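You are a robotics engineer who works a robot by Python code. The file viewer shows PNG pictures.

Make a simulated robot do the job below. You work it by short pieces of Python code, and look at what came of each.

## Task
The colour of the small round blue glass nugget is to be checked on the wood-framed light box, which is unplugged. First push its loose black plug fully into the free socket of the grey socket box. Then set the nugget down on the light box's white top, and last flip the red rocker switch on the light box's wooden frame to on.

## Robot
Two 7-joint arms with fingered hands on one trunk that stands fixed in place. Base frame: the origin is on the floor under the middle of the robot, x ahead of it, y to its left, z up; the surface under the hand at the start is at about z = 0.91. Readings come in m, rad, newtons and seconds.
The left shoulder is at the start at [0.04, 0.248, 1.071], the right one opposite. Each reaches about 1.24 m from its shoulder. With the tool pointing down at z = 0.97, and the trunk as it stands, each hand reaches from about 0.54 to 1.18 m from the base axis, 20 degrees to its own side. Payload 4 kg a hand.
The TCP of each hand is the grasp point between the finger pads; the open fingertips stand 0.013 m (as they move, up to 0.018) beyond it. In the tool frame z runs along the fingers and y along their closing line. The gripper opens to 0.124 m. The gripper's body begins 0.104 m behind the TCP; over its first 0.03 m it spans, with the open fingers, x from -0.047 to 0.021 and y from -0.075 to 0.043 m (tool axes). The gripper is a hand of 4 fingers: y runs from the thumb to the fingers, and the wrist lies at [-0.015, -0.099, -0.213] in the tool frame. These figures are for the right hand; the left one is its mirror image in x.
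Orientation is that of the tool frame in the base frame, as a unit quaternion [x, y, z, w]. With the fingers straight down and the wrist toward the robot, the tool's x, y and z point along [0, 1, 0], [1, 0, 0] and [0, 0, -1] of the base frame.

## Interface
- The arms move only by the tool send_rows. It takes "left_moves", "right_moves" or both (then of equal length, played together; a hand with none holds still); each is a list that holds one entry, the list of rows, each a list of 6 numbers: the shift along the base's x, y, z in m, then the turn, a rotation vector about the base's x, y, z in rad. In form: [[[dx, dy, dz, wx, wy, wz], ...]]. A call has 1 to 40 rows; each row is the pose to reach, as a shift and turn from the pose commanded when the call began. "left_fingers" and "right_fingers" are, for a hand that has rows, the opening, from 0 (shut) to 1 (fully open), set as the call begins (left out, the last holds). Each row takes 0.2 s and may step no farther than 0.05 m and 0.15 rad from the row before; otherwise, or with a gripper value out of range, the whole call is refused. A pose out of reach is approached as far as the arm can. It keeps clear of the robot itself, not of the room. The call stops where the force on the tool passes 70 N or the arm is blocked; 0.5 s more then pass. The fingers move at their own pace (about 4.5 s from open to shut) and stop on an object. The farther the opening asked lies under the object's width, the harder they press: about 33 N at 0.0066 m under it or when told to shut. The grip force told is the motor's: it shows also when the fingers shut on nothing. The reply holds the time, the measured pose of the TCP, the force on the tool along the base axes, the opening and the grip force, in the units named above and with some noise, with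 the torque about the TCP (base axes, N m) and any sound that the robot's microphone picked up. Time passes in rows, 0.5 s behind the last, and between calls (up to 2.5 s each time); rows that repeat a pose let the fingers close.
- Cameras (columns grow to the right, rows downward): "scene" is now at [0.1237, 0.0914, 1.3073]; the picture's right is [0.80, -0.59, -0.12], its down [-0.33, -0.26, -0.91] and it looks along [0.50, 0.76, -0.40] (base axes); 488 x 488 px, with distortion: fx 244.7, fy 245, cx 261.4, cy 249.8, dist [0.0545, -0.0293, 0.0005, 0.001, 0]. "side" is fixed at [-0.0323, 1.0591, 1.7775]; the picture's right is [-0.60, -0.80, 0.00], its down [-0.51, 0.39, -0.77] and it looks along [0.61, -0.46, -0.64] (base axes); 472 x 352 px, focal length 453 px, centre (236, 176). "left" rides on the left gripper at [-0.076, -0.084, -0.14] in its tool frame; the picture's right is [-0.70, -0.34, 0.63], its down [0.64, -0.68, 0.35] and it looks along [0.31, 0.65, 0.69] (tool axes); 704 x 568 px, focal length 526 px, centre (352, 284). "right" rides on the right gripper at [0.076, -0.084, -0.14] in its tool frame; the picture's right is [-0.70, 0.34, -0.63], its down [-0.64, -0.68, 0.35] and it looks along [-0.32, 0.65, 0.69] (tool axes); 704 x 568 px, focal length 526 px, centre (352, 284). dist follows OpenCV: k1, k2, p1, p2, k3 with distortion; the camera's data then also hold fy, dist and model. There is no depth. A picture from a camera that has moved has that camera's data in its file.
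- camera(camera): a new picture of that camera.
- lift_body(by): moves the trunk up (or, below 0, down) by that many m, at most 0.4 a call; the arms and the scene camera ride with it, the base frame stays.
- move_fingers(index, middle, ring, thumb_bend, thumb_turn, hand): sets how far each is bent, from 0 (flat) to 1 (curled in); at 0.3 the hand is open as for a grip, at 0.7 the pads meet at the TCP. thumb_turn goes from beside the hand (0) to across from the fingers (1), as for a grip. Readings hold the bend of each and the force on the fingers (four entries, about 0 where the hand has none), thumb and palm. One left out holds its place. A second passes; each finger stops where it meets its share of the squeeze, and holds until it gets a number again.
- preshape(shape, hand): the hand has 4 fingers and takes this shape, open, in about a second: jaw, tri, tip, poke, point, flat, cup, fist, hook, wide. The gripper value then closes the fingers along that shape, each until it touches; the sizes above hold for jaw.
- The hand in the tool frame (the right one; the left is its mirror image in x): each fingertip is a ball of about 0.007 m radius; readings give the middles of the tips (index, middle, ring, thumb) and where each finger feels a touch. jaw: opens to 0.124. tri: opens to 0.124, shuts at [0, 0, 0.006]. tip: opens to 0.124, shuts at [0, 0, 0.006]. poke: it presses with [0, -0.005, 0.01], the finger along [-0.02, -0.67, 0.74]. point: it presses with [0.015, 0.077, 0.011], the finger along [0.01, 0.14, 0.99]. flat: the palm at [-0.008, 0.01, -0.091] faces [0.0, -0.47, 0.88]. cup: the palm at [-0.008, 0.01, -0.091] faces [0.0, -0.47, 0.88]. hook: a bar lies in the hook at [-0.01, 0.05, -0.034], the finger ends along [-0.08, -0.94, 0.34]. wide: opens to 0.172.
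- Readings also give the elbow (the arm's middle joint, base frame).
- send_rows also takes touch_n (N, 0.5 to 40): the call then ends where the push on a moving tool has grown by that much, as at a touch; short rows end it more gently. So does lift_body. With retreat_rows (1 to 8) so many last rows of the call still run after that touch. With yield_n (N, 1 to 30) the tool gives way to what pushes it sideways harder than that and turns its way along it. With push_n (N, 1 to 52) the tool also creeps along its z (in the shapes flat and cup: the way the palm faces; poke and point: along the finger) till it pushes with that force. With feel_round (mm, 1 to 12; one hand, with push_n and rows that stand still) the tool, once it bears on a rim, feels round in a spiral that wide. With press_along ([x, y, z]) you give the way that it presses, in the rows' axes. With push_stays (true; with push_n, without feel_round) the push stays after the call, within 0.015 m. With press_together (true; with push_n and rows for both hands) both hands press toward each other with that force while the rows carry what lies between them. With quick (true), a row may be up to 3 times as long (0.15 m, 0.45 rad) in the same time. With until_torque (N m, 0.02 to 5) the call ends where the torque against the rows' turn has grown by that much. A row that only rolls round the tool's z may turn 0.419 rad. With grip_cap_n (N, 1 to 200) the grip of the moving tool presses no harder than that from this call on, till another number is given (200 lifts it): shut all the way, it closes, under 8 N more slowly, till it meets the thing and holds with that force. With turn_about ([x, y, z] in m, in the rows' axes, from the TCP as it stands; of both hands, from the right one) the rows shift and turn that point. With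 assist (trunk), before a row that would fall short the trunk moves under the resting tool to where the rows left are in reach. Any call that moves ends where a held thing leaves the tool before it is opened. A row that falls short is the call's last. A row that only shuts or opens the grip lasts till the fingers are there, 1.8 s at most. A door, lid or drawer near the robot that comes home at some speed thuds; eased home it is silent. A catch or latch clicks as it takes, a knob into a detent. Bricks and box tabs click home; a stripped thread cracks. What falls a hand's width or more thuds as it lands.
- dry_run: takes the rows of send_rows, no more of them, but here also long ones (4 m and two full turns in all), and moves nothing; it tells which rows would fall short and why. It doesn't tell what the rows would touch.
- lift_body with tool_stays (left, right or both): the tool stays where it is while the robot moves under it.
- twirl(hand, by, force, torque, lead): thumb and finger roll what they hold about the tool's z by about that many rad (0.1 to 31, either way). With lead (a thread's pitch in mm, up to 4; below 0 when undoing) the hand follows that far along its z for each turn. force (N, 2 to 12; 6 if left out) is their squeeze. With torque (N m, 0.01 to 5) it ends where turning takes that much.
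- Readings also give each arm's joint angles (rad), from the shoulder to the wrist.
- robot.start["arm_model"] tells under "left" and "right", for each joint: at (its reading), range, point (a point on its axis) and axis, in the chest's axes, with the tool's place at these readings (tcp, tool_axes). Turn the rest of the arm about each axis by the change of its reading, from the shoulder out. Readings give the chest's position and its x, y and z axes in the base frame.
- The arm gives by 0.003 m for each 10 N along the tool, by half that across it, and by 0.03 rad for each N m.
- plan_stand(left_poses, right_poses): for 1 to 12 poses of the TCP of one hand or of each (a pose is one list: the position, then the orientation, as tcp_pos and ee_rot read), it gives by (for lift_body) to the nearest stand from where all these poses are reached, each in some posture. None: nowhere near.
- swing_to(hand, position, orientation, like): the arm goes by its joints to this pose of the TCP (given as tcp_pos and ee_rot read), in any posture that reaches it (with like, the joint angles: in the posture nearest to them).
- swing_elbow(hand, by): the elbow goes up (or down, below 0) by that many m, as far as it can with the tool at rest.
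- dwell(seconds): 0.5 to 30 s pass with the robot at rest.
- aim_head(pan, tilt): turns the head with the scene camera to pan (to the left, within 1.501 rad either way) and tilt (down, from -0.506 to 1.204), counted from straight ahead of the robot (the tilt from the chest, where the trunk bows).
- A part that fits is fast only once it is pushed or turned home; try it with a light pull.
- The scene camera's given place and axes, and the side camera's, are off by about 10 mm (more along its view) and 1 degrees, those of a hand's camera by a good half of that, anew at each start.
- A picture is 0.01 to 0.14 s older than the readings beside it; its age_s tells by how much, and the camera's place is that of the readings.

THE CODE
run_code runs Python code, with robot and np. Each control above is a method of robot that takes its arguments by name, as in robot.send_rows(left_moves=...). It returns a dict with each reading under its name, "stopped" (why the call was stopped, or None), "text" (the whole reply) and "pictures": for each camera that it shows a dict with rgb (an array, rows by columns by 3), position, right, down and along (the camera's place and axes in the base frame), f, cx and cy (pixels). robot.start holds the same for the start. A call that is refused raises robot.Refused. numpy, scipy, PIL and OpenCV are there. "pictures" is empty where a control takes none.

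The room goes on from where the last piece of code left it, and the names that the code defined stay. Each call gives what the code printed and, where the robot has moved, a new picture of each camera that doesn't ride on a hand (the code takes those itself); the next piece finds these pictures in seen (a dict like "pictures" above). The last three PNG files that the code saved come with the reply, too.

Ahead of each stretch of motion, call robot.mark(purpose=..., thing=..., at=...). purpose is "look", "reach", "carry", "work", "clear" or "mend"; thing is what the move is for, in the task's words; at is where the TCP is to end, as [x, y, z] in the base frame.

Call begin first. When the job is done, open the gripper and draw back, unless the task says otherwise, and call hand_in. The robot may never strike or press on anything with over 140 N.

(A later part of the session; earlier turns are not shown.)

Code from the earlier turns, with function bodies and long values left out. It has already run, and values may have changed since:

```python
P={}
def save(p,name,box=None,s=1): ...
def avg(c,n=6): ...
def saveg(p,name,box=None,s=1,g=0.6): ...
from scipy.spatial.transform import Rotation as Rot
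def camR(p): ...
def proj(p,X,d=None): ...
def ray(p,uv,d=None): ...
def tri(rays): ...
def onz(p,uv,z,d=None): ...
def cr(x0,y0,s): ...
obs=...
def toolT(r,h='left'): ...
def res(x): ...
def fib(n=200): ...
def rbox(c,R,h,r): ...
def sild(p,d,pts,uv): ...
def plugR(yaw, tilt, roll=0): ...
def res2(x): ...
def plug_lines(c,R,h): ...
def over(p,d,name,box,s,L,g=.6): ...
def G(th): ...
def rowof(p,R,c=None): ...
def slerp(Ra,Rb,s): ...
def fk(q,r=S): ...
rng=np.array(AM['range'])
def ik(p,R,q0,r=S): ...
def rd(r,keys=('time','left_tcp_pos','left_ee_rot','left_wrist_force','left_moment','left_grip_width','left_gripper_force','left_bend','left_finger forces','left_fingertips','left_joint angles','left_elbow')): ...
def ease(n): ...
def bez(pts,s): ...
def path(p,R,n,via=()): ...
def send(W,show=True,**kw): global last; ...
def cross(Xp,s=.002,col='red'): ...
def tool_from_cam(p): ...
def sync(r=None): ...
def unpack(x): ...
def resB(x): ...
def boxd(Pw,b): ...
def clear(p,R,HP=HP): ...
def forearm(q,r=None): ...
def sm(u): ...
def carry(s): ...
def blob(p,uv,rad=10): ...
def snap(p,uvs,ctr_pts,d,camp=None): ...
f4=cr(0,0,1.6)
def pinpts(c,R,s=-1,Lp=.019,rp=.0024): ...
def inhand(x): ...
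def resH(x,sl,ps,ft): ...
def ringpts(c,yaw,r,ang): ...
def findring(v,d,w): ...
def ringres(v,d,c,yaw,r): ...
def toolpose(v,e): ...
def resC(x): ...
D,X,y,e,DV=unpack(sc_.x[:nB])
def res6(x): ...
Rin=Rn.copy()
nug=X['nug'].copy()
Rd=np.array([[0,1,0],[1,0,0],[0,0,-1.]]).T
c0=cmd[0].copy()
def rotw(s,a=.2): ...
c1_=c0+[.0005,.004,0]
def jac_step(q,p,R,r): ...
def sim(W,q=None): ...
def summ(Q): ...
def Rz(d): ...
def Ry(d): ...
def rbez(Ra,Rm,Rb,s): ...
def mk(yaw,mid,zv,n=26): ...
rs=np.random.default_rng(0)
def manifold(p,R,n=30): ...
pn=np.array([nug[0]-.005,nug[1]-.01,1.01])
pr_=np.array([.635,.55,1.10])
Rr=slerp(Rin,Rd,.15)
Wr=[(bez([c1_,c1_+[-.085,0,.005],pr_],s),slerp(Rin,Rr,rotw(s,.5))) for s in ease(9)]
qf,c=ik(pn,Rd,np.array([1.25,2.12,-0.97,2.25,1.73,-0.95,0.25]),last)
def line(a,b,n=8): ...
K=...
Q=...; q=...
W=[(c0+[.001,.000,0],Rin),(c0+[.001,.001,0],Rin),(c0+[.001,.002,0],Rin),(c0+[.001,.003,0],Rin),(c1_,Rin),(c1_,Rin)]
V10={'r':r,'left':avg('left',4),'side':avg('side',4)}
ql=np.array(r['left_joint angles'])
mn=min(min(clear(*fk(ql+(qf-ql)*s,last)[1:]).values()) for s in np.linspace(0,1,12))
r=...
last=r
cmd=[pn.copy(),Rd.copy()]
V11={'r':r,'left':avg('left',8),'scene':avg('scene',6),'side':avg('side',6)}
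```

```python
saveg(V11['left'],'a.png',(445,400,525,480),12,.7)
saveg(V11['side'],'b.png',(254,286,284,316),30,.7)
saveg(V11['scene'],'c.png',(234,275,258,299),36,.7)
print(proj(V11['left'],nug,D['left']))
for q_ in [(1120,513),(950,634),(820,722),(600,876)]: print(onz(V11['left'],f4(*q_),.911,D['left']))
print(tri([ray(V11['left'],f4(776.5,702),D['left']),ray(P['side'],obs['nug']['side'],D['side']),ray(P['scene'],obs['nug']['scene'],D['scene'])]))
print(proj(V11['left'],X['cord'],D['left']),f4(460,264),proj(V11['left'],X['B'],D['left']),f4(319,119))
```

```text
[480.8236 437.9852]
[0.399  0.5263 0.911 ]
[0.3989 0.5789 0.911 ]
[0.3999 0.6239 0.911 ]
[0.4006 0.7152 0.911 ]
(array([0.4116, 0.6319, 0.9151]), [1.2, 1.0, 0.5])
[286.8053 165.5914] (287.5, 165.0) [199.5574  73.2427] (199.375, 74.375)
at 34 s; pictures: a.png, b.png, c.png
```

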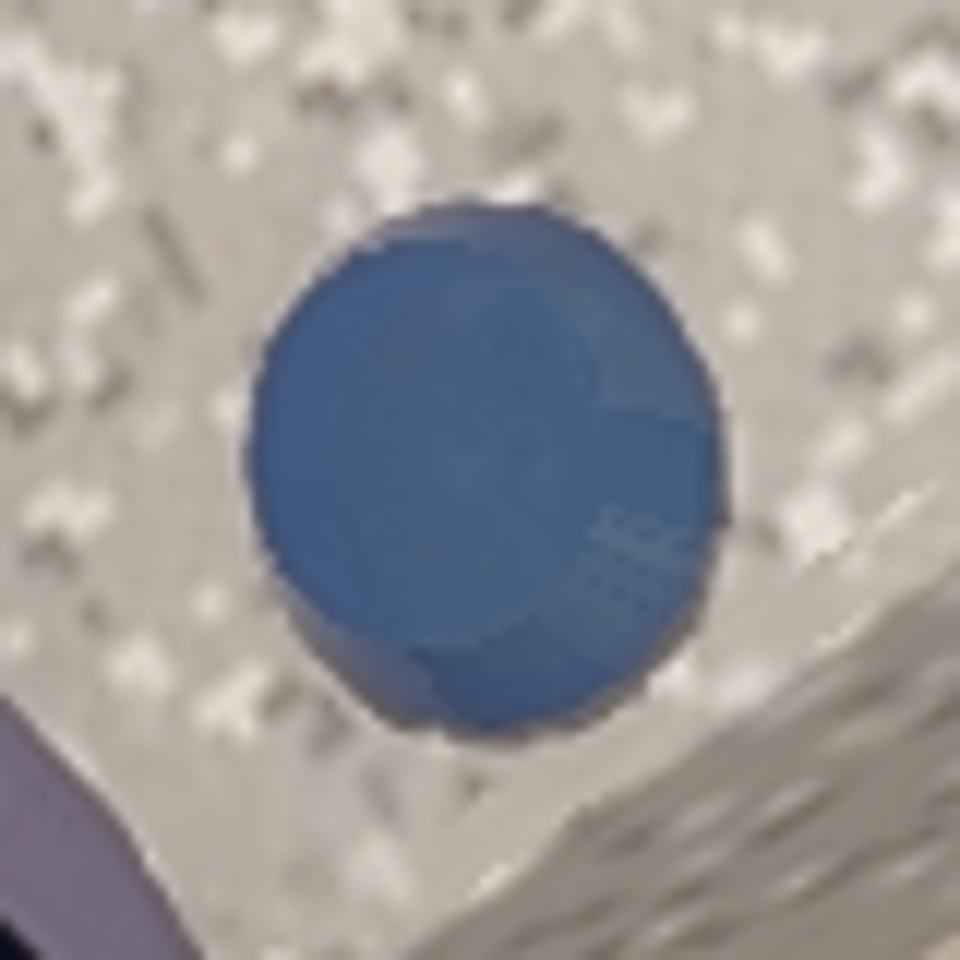

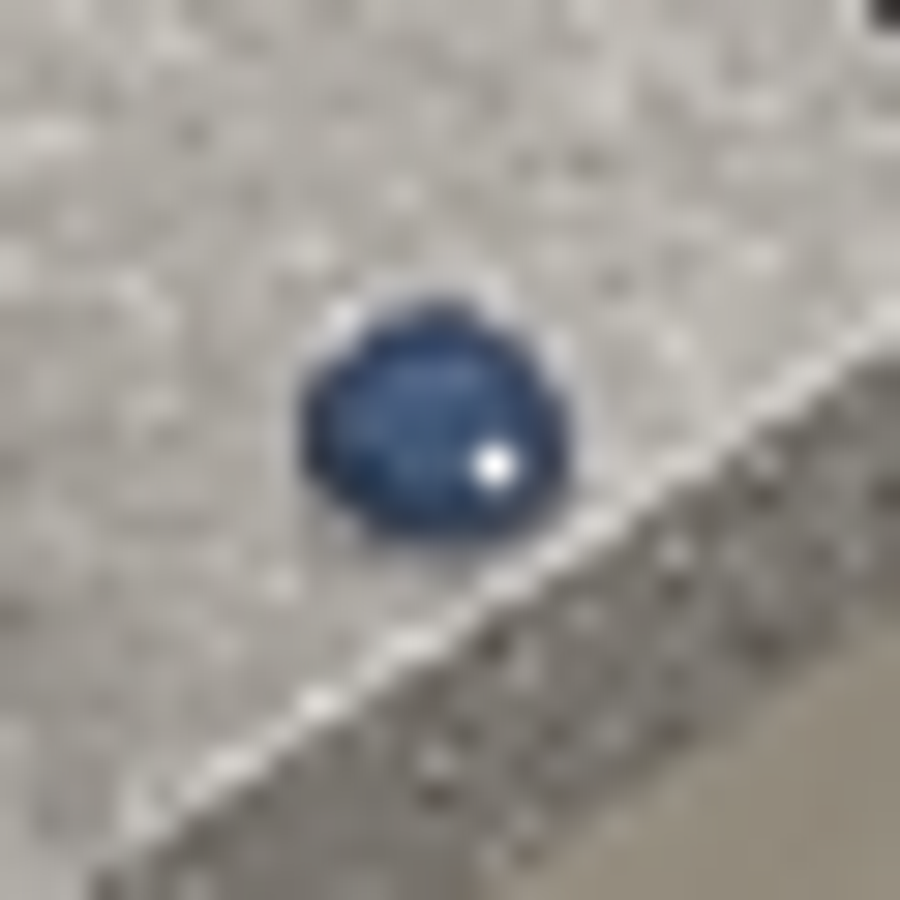

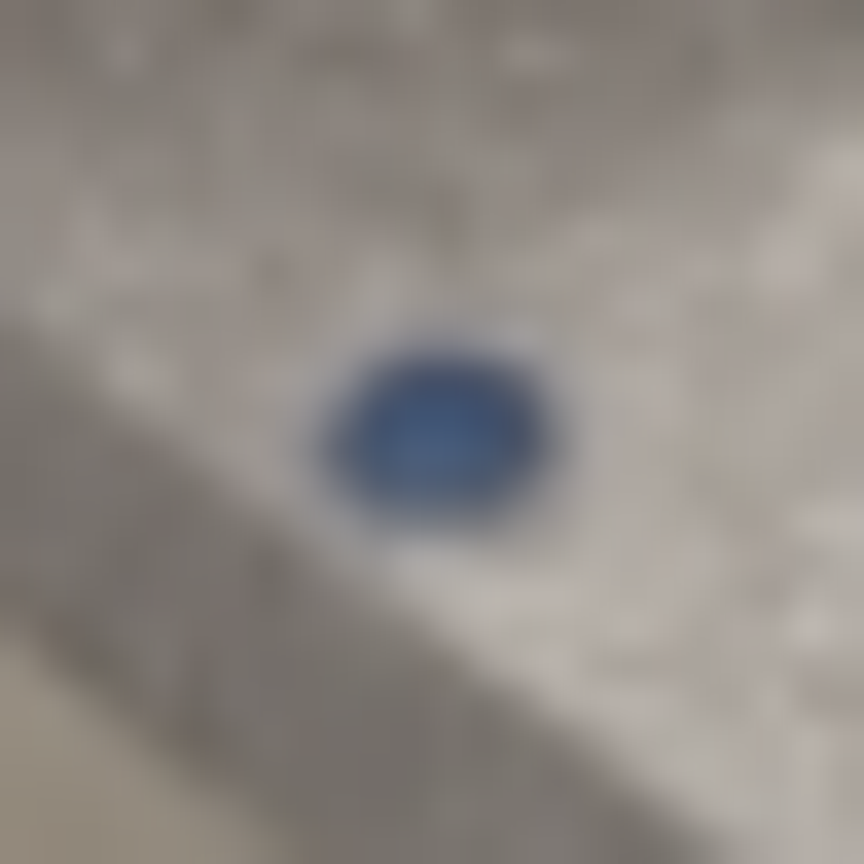

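```python
nug=np.array([.4114,.6314,.915])
Rn=Ry(2)@Rd
tg=np.array([nug[0]-.0003,nug[1]-.0003,.9295])
robot.mark(purpose='reach',thing='blue glass nugget',at=[float(tg[0]),float(tg[1]),.924])
r=send(path(tg,Rn,9,via=[tg+[0,0,.05]]),left_fingers=0.25)
V12={'r':r,'left':avg('left',8),'scene':avg('scene',6),'side':avg('side',6)}
t,R=tool_from_cam(V12['left']); tp=np.array(r['left_fingertips'])@R.T+t; print(t,tp)
L=sum([cross(q_,col='yellow') for q_ in tp],[])+cross(nug)
over(V12['left'],D['left'],'a.png',(320,305,490,470),6,L,.7)
over(V12['side'],D['side'],'b.png',(244,271,294,321),18,L,.7)
over(V12['scene'],D['scene'],'c.png',(226,262,266,302),22,L,.7)
```

```text
time: 35.9
left_tcp_pos: [0.4114, 0.6302, 0.9288]
left_ee_rot: [0.706, 0.708, -0.011, -0.012]
left_wrist_force: [0.4, -0.4, -1.2]
left_moment: [-0.02, 0.01, 0.01]
left_grip_width: 0.0302
left_gripper_force: 0.0
left_shape: tri
left_bend: [0.6, 0.6, 0.95, 0.6, 1.0]
left_finger forces: [0.0, 0.0, 0.1, 0.1, 0.0, 0.0]
left_fingertips: [[-0.0092, 0.0222, 0.0051], [0.008, 0.021, 0.0054], [0.0243, -0.0109, -0.0676], [-0.0004, -0.0234, 0.0075]]
left_joint angles: [1.185, 2.108, -1.059, 2.276, 1.621, -0.841, 0.302]
left_elbow: [-0.1585, 0.7101, 1.209]
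left joints allow a turn about the tool's z of: [2.443, -2.967]
chest position: [0.0044, 0.0046, 1.0744]
stopped None err mm [ 0.3 -0.9 -0.7] deg [ 0.0838 -0.1362  0.1606]
[0.4112 0.6312 0.9281] [[0.4333 0.6221 0.9222]
 [0.432  0.6393 0.922 ]
 [0.4026 0.6554 0.996 ]
 [0.3876 0.6307 0.9214]]
at 36 s; pictures: scene, side, a.png, b.png, c.png
```

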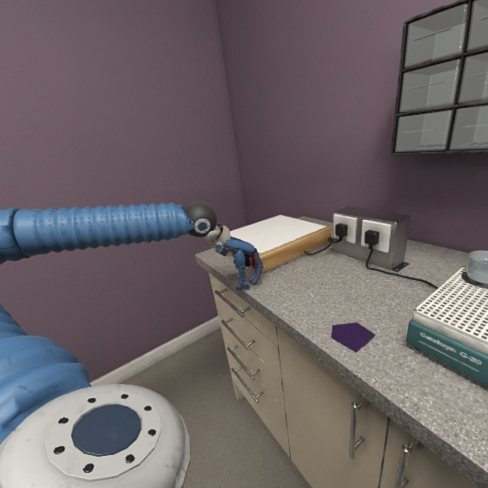

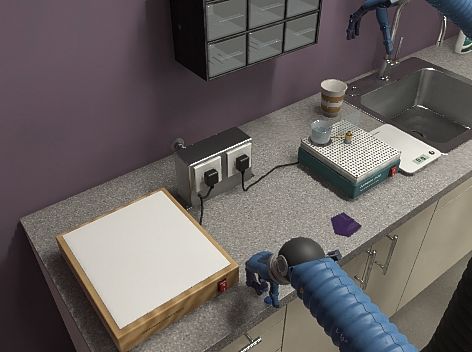

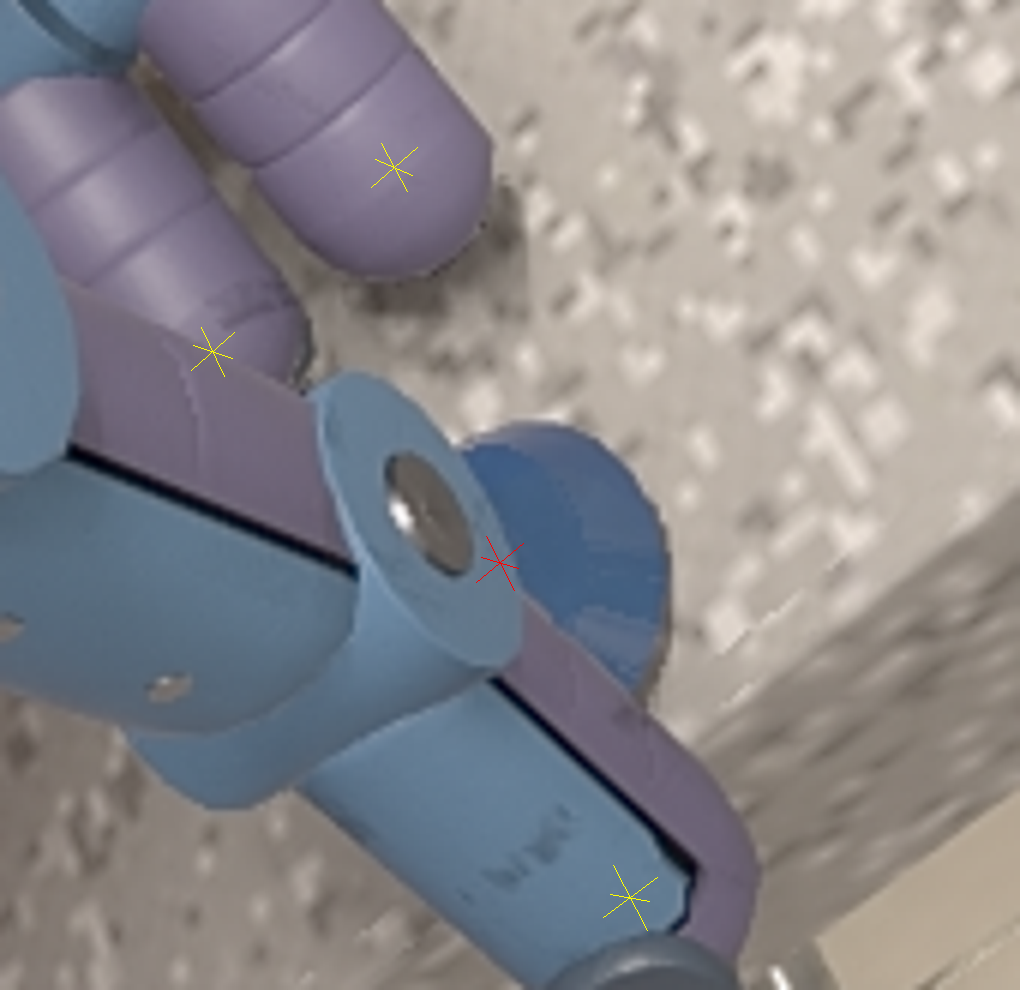

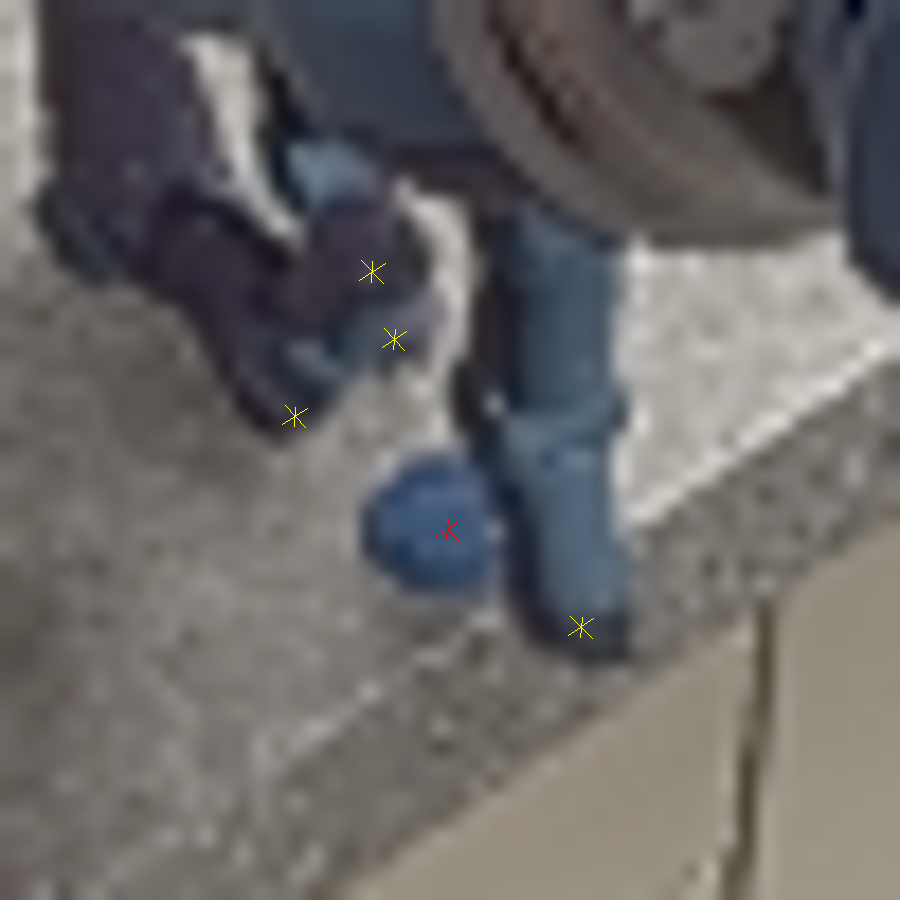

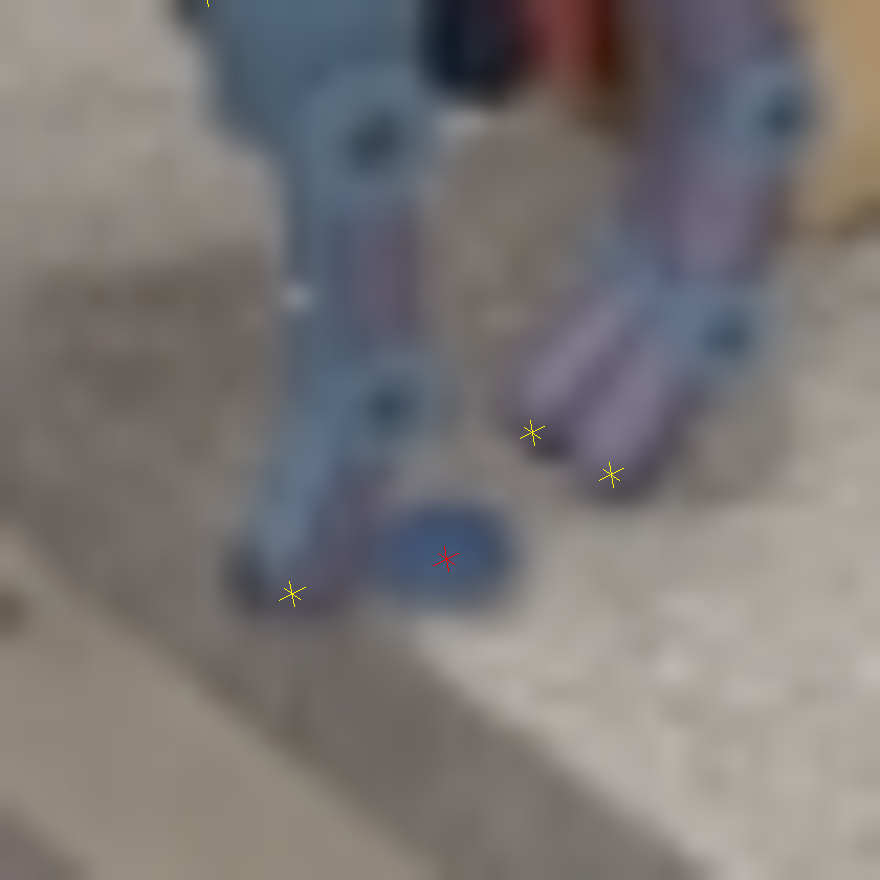

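```python
c0=cmd[0]+[-.0004,.0015,0]
W=[(c0-[0,0,dz],Rn) for dz in [.0015,.003,.0042,.0054,.0066,.0078,.009,.010,.011]]
r=send(W,touch_n=2)
cmd[1]=Rn.copy(); print(sync(),cmd[0])
V13={'r':r,'left':avg('left',6),'scene':avg('scene',6),'side':avg('side',6)}
t,R=tool_from_cam(V13['left']); tp=np.array(r['left_fingertips'])@R.T+t; print(t,tp)
L=sum([cross(q_,col='yellow') for q_ in tp],[])+cross(nug)
over(V13['left'],D['left'],'a.png',(320,305,490,470),6,L,.7)
over(V13['side'],D['side'],'b.png',(244,271,294,321),18,L,.7)
over(V13['scene'],D['scene'],'c.png',(226,262,266,302),22,L,.7)
```

```text
time: 37.8
left_tcp_pos: [0.4123, 0.6325, 0.9235]
left_ee_rot: [0.706, 0.708, -0.011, -0.011]
left_wrist_force: [0.7, 0.8, -0.2]
left_moment: [-0.01, -0.02, -0.01]
left_grip_width: 0.0311
left_gripper_force: 0.1
left_shape: tri
left_bend: [0.6, 0.6, 0.95, 0.6, 1.0]
left_finger forces: [0.3, 0.0, 0.1, 0.0, 0.0, 0.0]
left_fingertips: [[-0.008, 0.0225, 0.005], [0.008, 0.021, 0.0054], [0.0243, -0.0109, -0.0676], [-0.0004, -0.0234, 0.0075]]
left_touch: [[-0.0092, 0.0223, 0.0128], -, -, -]
left_joint angles: [1.183, 2.11, -1.073, 2.276, 1.614, -0.827, 0.298]
left_elbow: [-0.1594, 0.711, 1.2037]
left joints allow a turn about the tool's z of: [2.443, -2.967]
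chest position: [0.0043, 0.0045, 1.0746]
stopped in row 7 (left hand): the force on the tool changed by as much as was asked; the commanded pose now lies on the row's line, as far along as the tool got
stopped stopped in row 7 (left hand): the force on the tool changed by as much as was asked; the commanded pose now lies on the row's line, as far along as the tool got err mm [ 1.6 -0.1  5. ] deg [ 0.0028 -0.2172  0.162 ]
[-0.0005 -0.0005  0.0002] [0.4118 0.632  0.9237]
[0.4116 0.6317 0.9233] [[0.4339 0.6238 0.9175]
 [0.4324 0.6398 0.9172]
 [0.4027 0.6558 0.9913]
 [0.3879 0.6313 0.9165]]
at 38 s; pictures: scene, side, a.png, b.png, c.png
```

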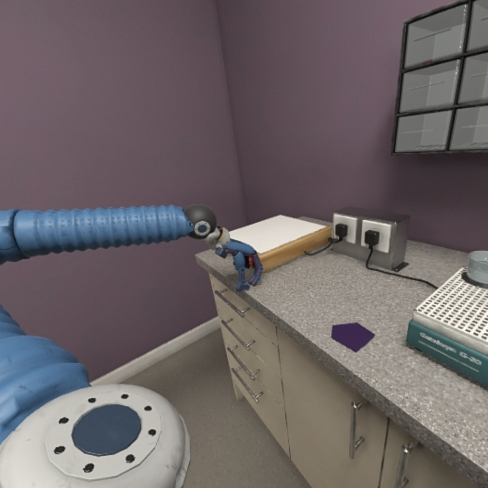

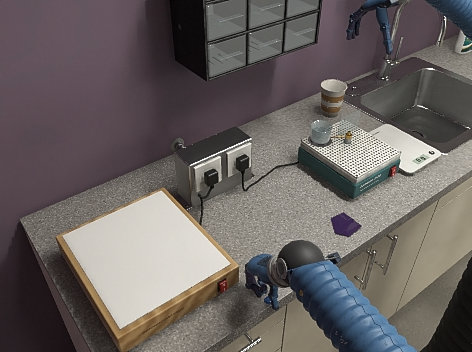

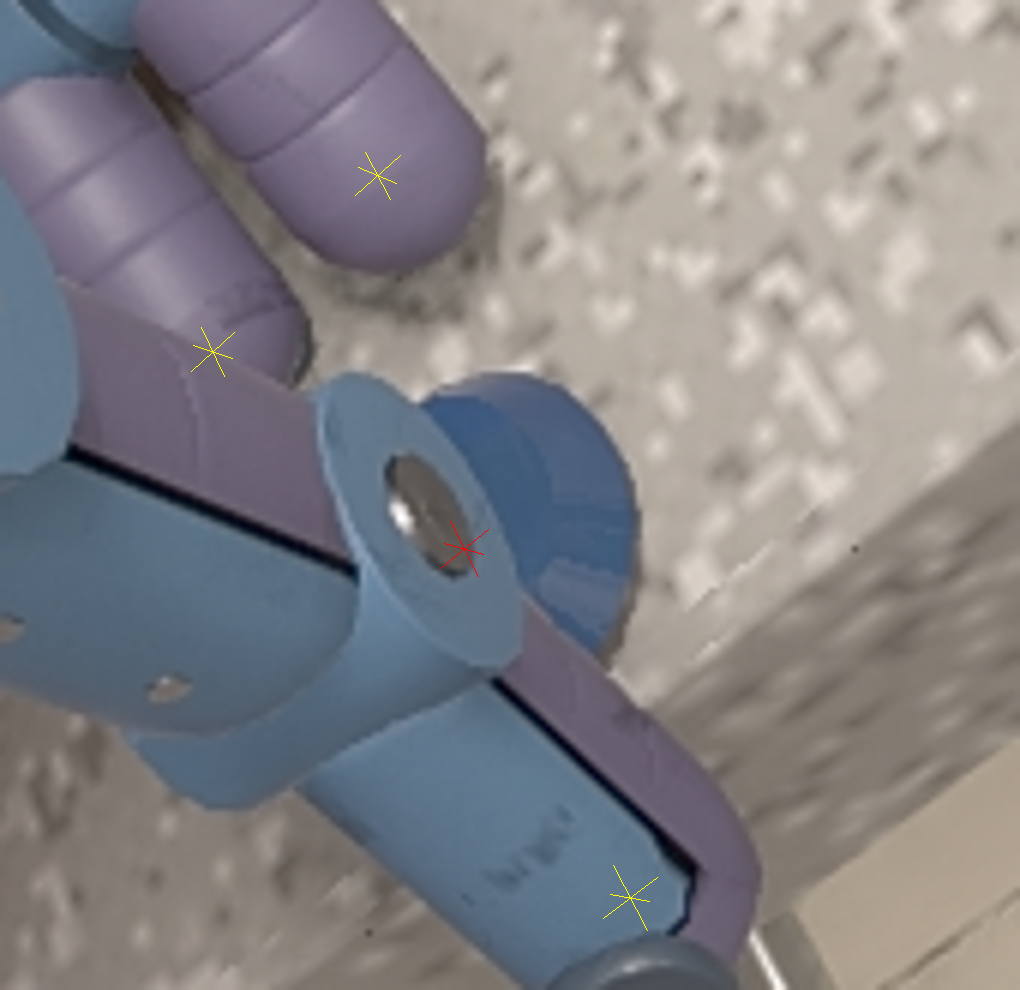

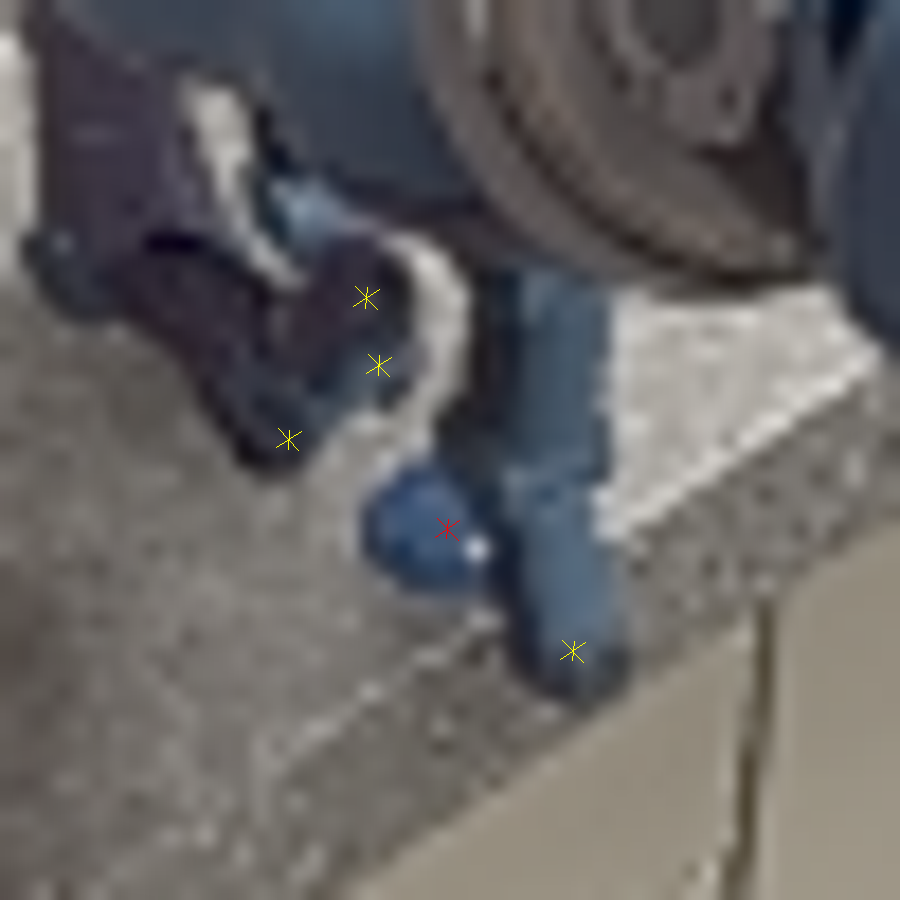

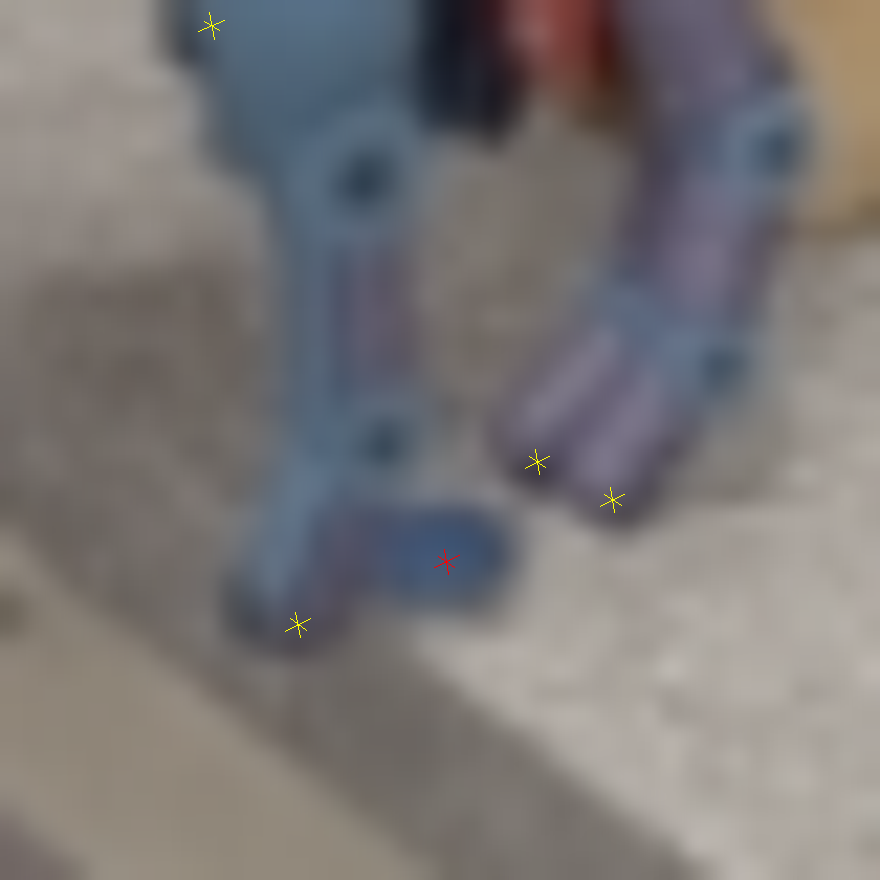

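```python
c0=cmd[0]+[-.0003,.0003,.0005]
r=send([(c0,Rn)]*10,left_fingers=0.0,grip_cap_n=5)
def look3(box=(320,305,490,470),side=(244,271,294,321),scene=(226,262,266,302)):
    V={'r':last,'left':avg('left',5),'scene':avg('scene',5),'side':avg('side',5)}
    saveg(V['left'],'a.png',box,1000/(box[2]-box[0]),.7); saveg(V['side'],'b.png',side,800/(side[2]-side[0]),.7); saveg(V['scene'],'c.png',scene,800/(scene[2]-scene[0]),.7)
    return V
V14=look3()
```

```text
time: 40.9
left_tcp_pos: [0.4097, 0.633, 0.9226]
left_ee_rot: [0.706, 0.708, -0.011, -0.011]
left_wrist_force: [0.5, -0.2, 0.4]
left_mean force: [-0.21, 0.16, 0.11]
left_moment: [0.06, -0.03, 0.02]
left_grip_width: 0.0114
left_gripper_force: 5.0
left_shape: tri
left_bend: [0.68, 0.69, 1.0, 0.64, 1.0]
left_finger forces: [1.2, 3.5, 0.0, 0.1, 4.2, 0.0]
left_fingertips: [[-0.0077, 0.0097, 0.0039], [0.0094, 0.0089, 0.0052], [0.0236, -0.0069, -0.0779], [0.0005, -0.0156, 0.0071]]
left_touch: [[-0.0056, 0.0066, 0.0071], [0.0048, 0.0044, 0.0108], -, [-0.0002, -0.0097, 0.0081]]
left_joint angles: [1.183, 2.11, -1.073, 2.276, 1.614, -0.827, 0.298]
left_elbow: [-0.1594, 0.711, 1.2037]
left joints allow a turn about the tool's z of: [2.443, -2.967]
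chest position: [0.0043, 0.0045, 1.0746]
stopped None err mm [-1.7678  0.675  -1.5628] deg [ 0.0028 -0.2172  0.162 ]
at 41 s; pictures: scene, side, a.png, b.png, c.png
```

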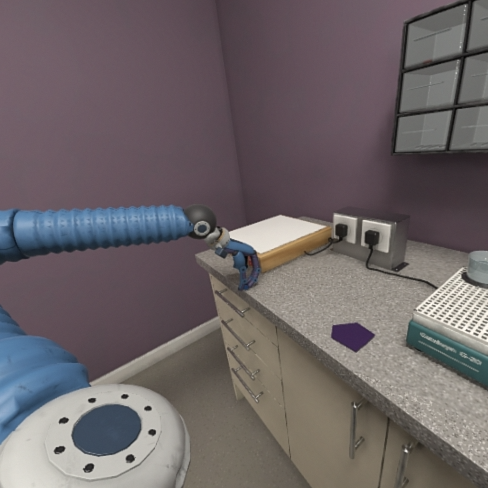

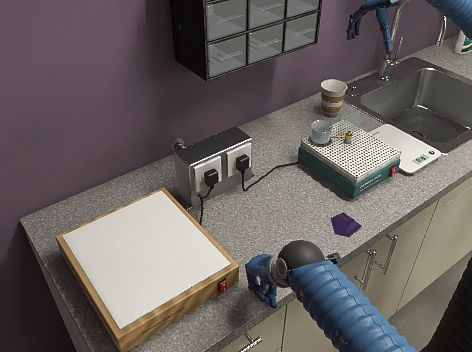

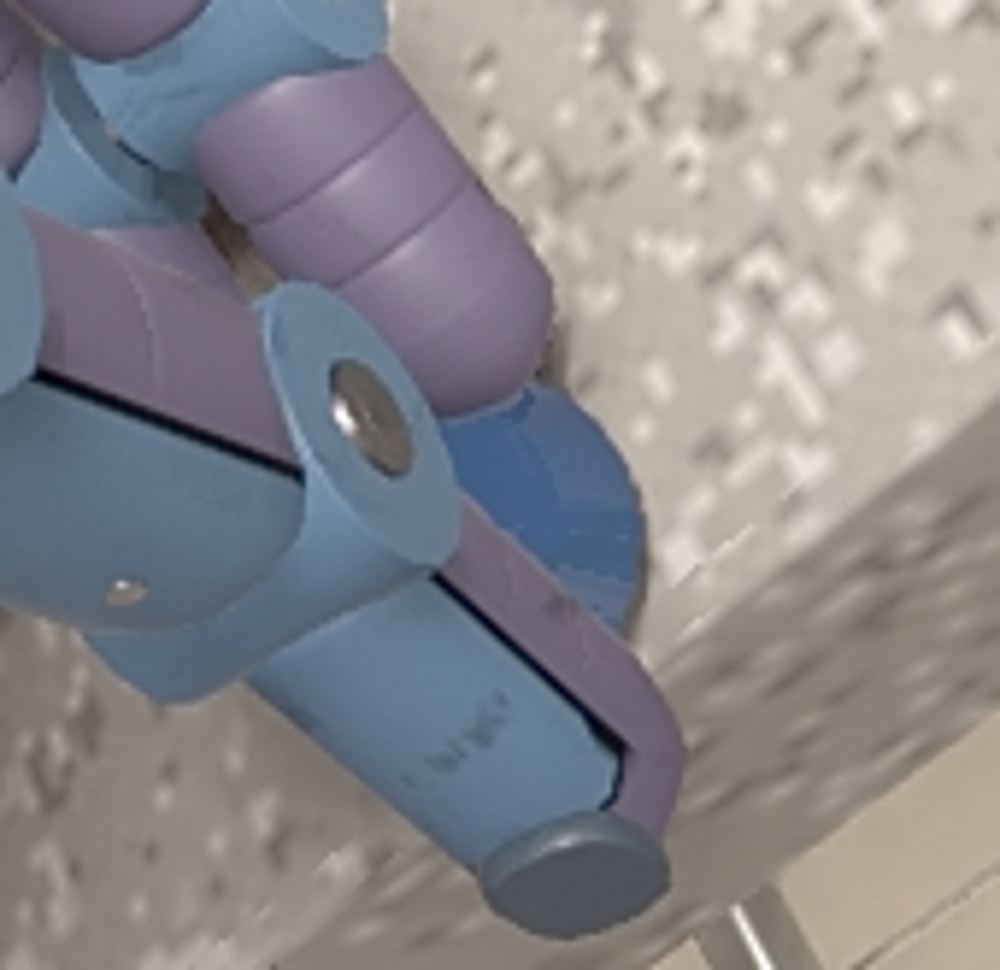

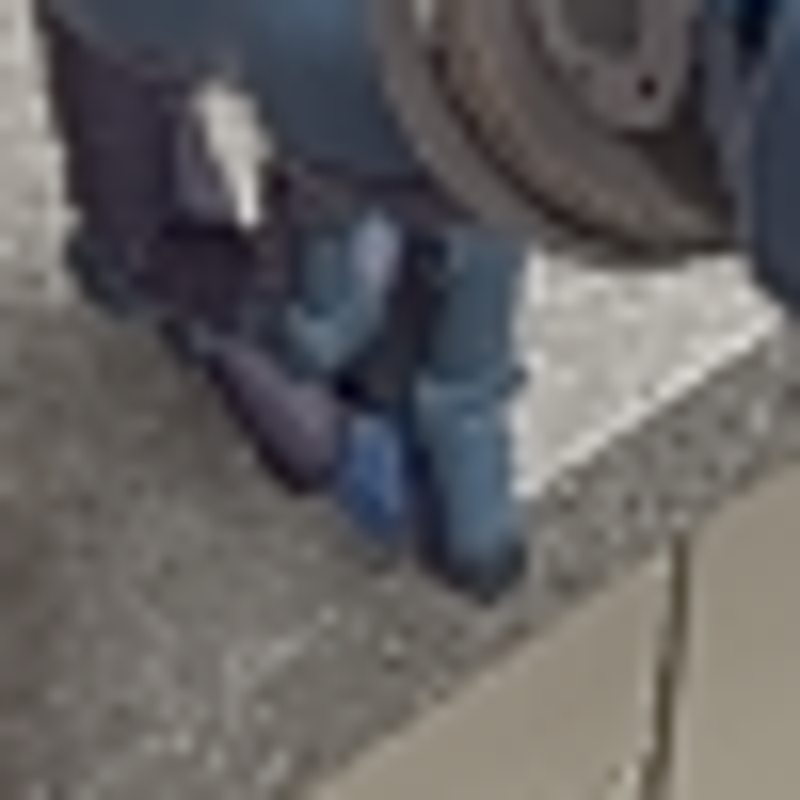

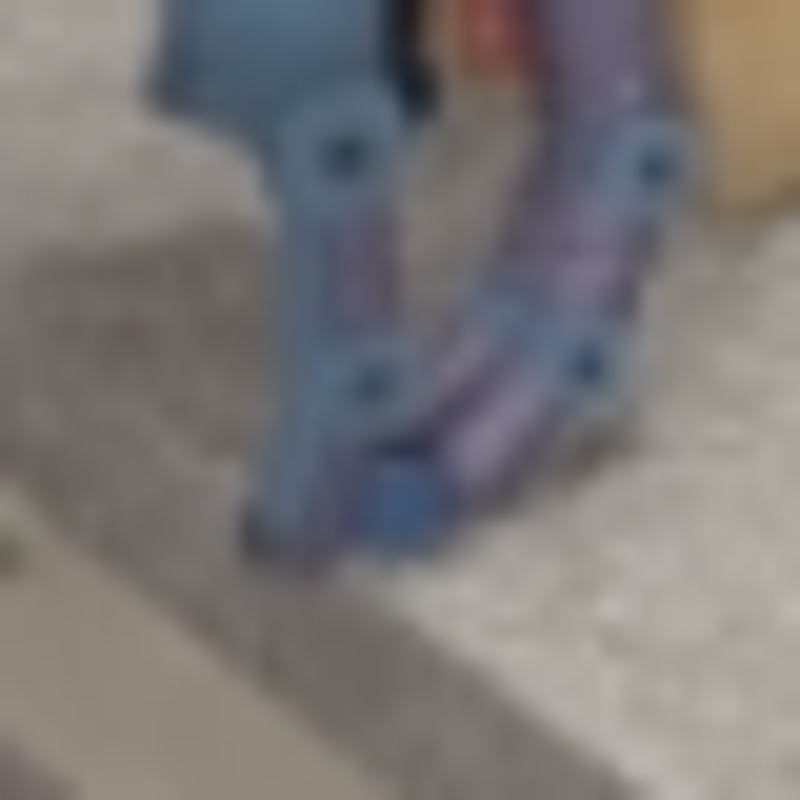

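```python
place=np.array([.60,.765,.995])
robot.mark(purpose='carry',thing='blue glass nugget',at=[float(v) for v in place])
c0=cmd[0].copy(); zgrip=c0[2]
r=send(path(c0+[.014,0,.008],Rn,6,via=[c0+[.011,0,.001]]))
V15=look3()
```

```text
time: 42.6
left_tcp_pos: [0.4236, 0.6334, 0.9326]
left_ee_rot: [0.706, 0.708, -0.011, -0.011]
left_wrist_force: [0.8, 0.3, 0.6]
left_moment: [0.02, -0.04, -0.01]
left_grip_width: 0.0114
left_gripper_force: 4.9
left_shape: tri
left_bend: [0.68, 0.69, 1.0, 0.65, 1.0]
left_finger forces: [1.2, 3.5, 0.1, 0.0, 4.0, 0.0]
left_fingertips: [[-0.0077, 0.0097, 0.0039], [0.0094, 0.0089, 0.0052], [0.0236, -0.0069, -0.0779], [0.0005, -0.0156, 0.0071]]
left_touch: [[-0.0055, 0.0065, 0.0063], [0.0042, 0.0053, 0.0113], -, [-0.0006, -0.0091, 0.0078]]
left_joint angles: [1.175, 2.08, -1.037, 2.253, 1.62, -0.855, 0.305]
left_elbow: [-0.1452, 0.7185, 1.2006]
left joints allow a turn about the tool's z of: [2.269, -2.967]
chest position: [0.0044, 0.0046, 1.0746]
stopped None err mm [-1.8678  1.075   0.4372] deg [ 0.0028 -0.2172  0.162 ]
at 43 s; pictures: scene, side, a.png, b.png, c.png
```

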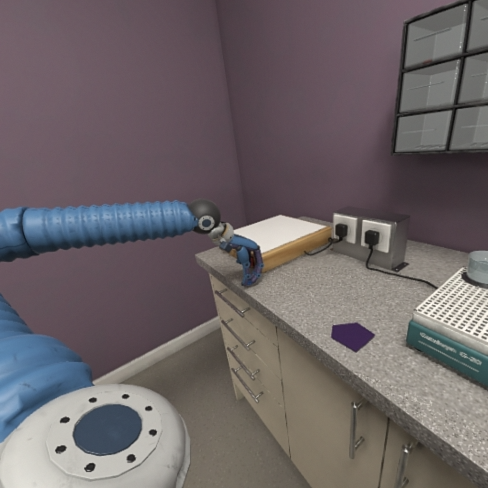

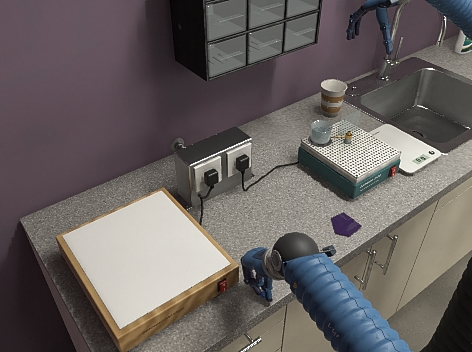

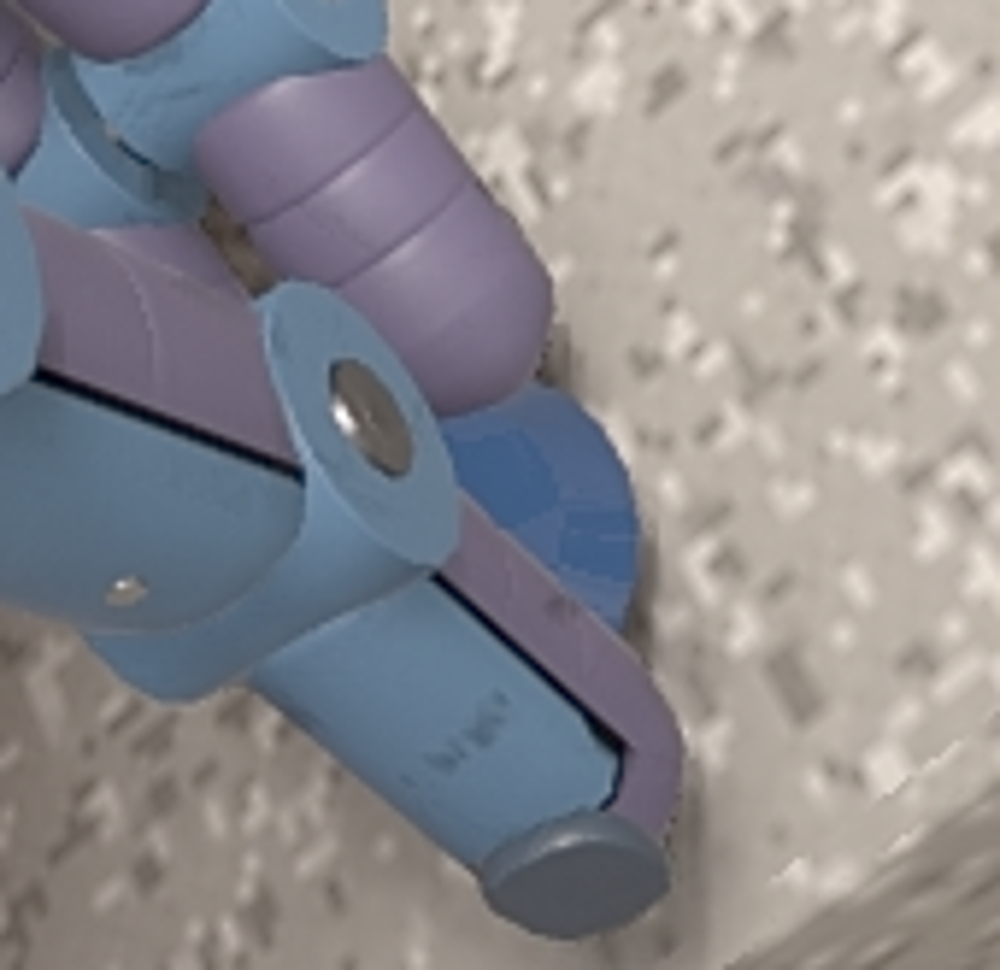

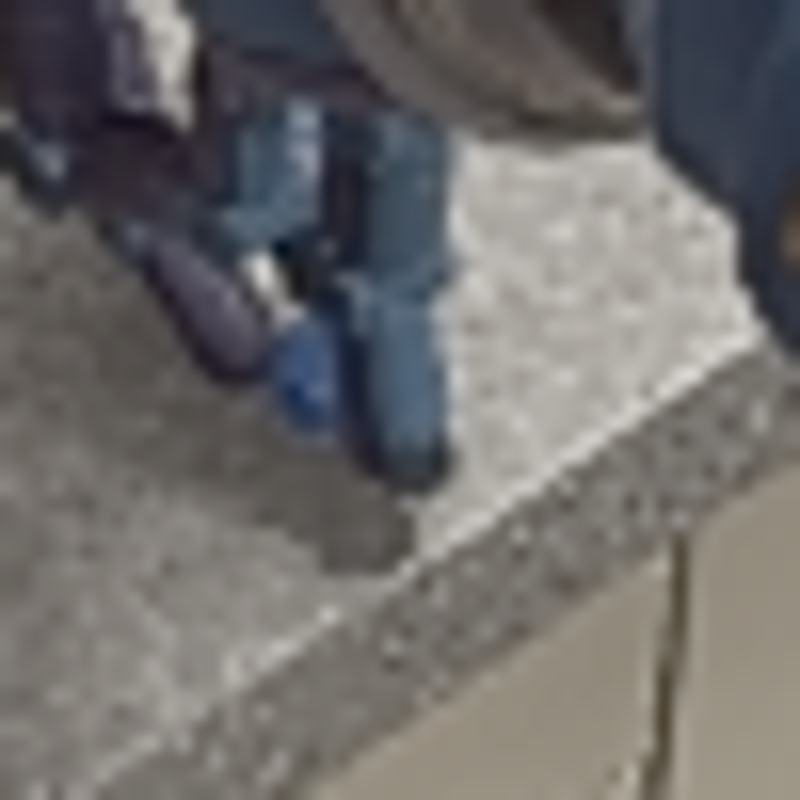

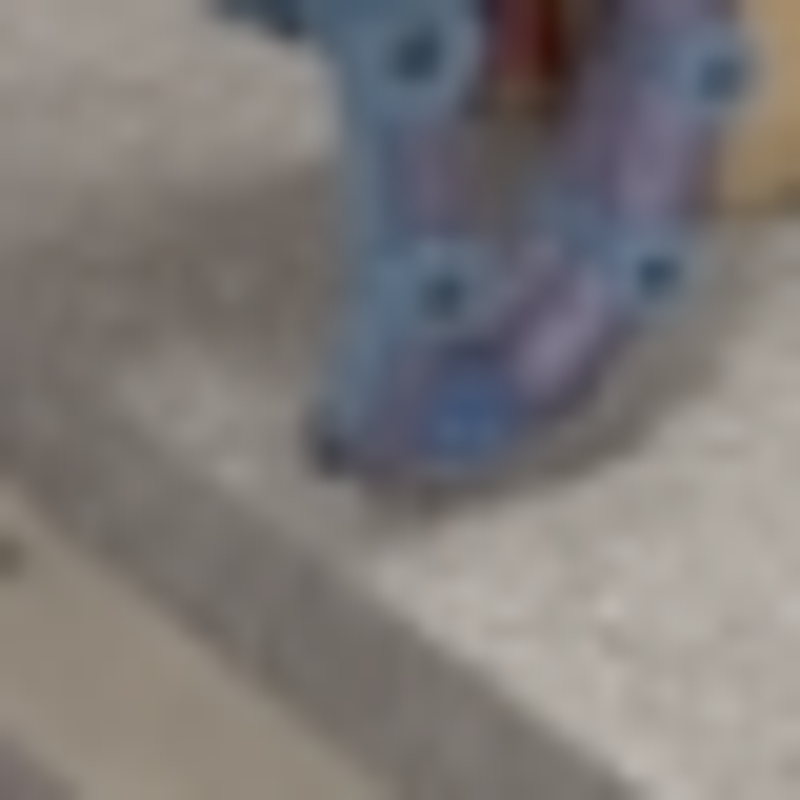

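```python
place=np.array([.615,.775,.9942]); Rp=Rz(12)@Rn
robot.mark(purpose='carry',thing='blue glass nugget',at=[float(v) for v in place])
c0=cmd[0].copy()
W=path(place+[0,0,.008],Rp,20,via=[c0+[.0,0,.10],c0+[.04,.03,.11],place+[-.01,-.008,.04]])
HN=np.array([[-.008,.01,.004,.008],[.009,.009,.005,.008],[-.009,.027,-.012,.01],[.009,.029,-.012,.01],[-.009,.039,-.04,.012],[.009,.045,-.04,.012],[0,-.016,.007,.009],[0,0,.008,.011],[.026,.015,-.045,.013]])
print([clear(p,R,HN)['light'] for p,R in W])
assert min(clear(p,R,HN)['light'] for p,R in W[:-3])>7
r=send(W,show=False); print(r['stopped'],r['left_tcp_pos'],r['left_grip_width'],r['left_finger forces'])
assert not r['stopped'] and r['left_grip_width']>.009
c0=cmd[0].copy()
r=send([(c0-[0,0,dz],Rp) for dz in [.002,.004,.0055,.007,.008,.009,.010,.011,.012,.013]],touch_n=1.5)
cmd[1]=Rp.copy(); print(sync(),cmd[0])
u=proj(P['side'],place,D['side']).astype(int); w=proj(P['scene'],place,D['scene']).astype(int)
bs=(u[0]-25,u[1]-25,u[0]+25,u[1]+25); bc=(w[0]-20,w[1]-20,w[0]+20,w[1]+20)
V16=look3(side=bs,scene=bc)
```

```text
[7, 7, 12, 19, 19, 23, 28, 27, 25, 28, 30, 29, 27, 24, 20, 16, 11, 7, 4, 2]
Traceback (most recent call last):
  File "code43", line 8, in <module>
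    assert min(clear(p,R,HN)['light'] for p,R in W[:-3])>7
           ^^^^^^^^^^^^^^^^^^^^^^^^^^^^^^^^^^^^^^^^^^^^^^^
AssertionError
at 43 s; pictures: none, as the robot has not moved
```

```python
r=send(W,show=False); print(r['stopped'],r['left_tcp_pos'],r['left_grip_width'],r['left_finger forces'])
assert not r['stopped'] and r['left_grip_width']>.009
c0=cmd[0].copy()
r=send([(c0-[0,0,dz],Rp) for dz in [.002,.004,.0055,.007,.008,.009,.010,.011,.012,.013]],touch_n=1.5)
cmd[1]=Rp.copy(); print(sync(),cmd[0])
u=proj(P['side'],place,D['side']).astype(int); w=proj(P['scene'],place,D['scene']).astype(int)
bs=(u[0]-25,u[1]-25,u[0]+25,u[1]+25); bc=(w[0]-20,w[1]-20,w[0]+20,w[1]+20)
V16=look3(side=bs,scene=bc)
```

```text
None [0.6134, 0.7754, 1.0005] 0.0113 [1.1, 4.0, 0.1, 0.0, 3.9, 0.0]
time: 49.3
left_tcp_pos: [0.6141, 0.7759, 0.9931]
left_ee_rot: [0.629, 0.777, -0.016, -0.013]
left_wrist_force: [-1.2, 0.0, 1.6]
left_moment: [0.03, 0.04, -0.03]
left_grip_width: 0.0114
left_gripper_force: 5.0
left_shape: tri
left_bend: [0.68, 0.69, 1.0, 0.65, 1.0]
left_finger forces: [1.5, 3.9, 0.0, 0.0, 4.7, 0.0]
left_fingertips: [[-0.0092, 0.0104, 0.0043], [0.0094, 0.0089, 0.0052], [0.0236, -0.0069, -0.0779], [0.0005, -0.0156, 0.0071]]
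left_touch: [[-0.0062, 0.0055, 0.0077], [0.0048, 0.0057, 0.0111], -, [-0.0004, -0.0109, 0.0083]]
left_joint angles: [1.016, 1.634, -0.628, 1.686, 1.464, -1.225, 0.3]
left_elbow: [0.0483, 0.7689, 1.1034]
left joints allow a turn about the tool's z of: [1.745, -1.222]
chest position: [0.0038, 0.0032, 1.0741]
stopped in row 9 (left hand): the force on the tool changed by as much as was asked; the commanded pose now lies on the row's line, as far along as the tool got
stopped stopped in row 9 (left hand): the force on the tool changed by as much as was asked; the commanded pose now lies on the row's line, as far along as the tool got err mm [-0.9  0.9  3.9] deg [-0.0713  0.3557  0.0179]
[-0.0001 -0.0005 -0.0007] [0.614  0.7754 0.9924]
at 49 s; pictures: scene, side, a.png, b.png, c.png
```

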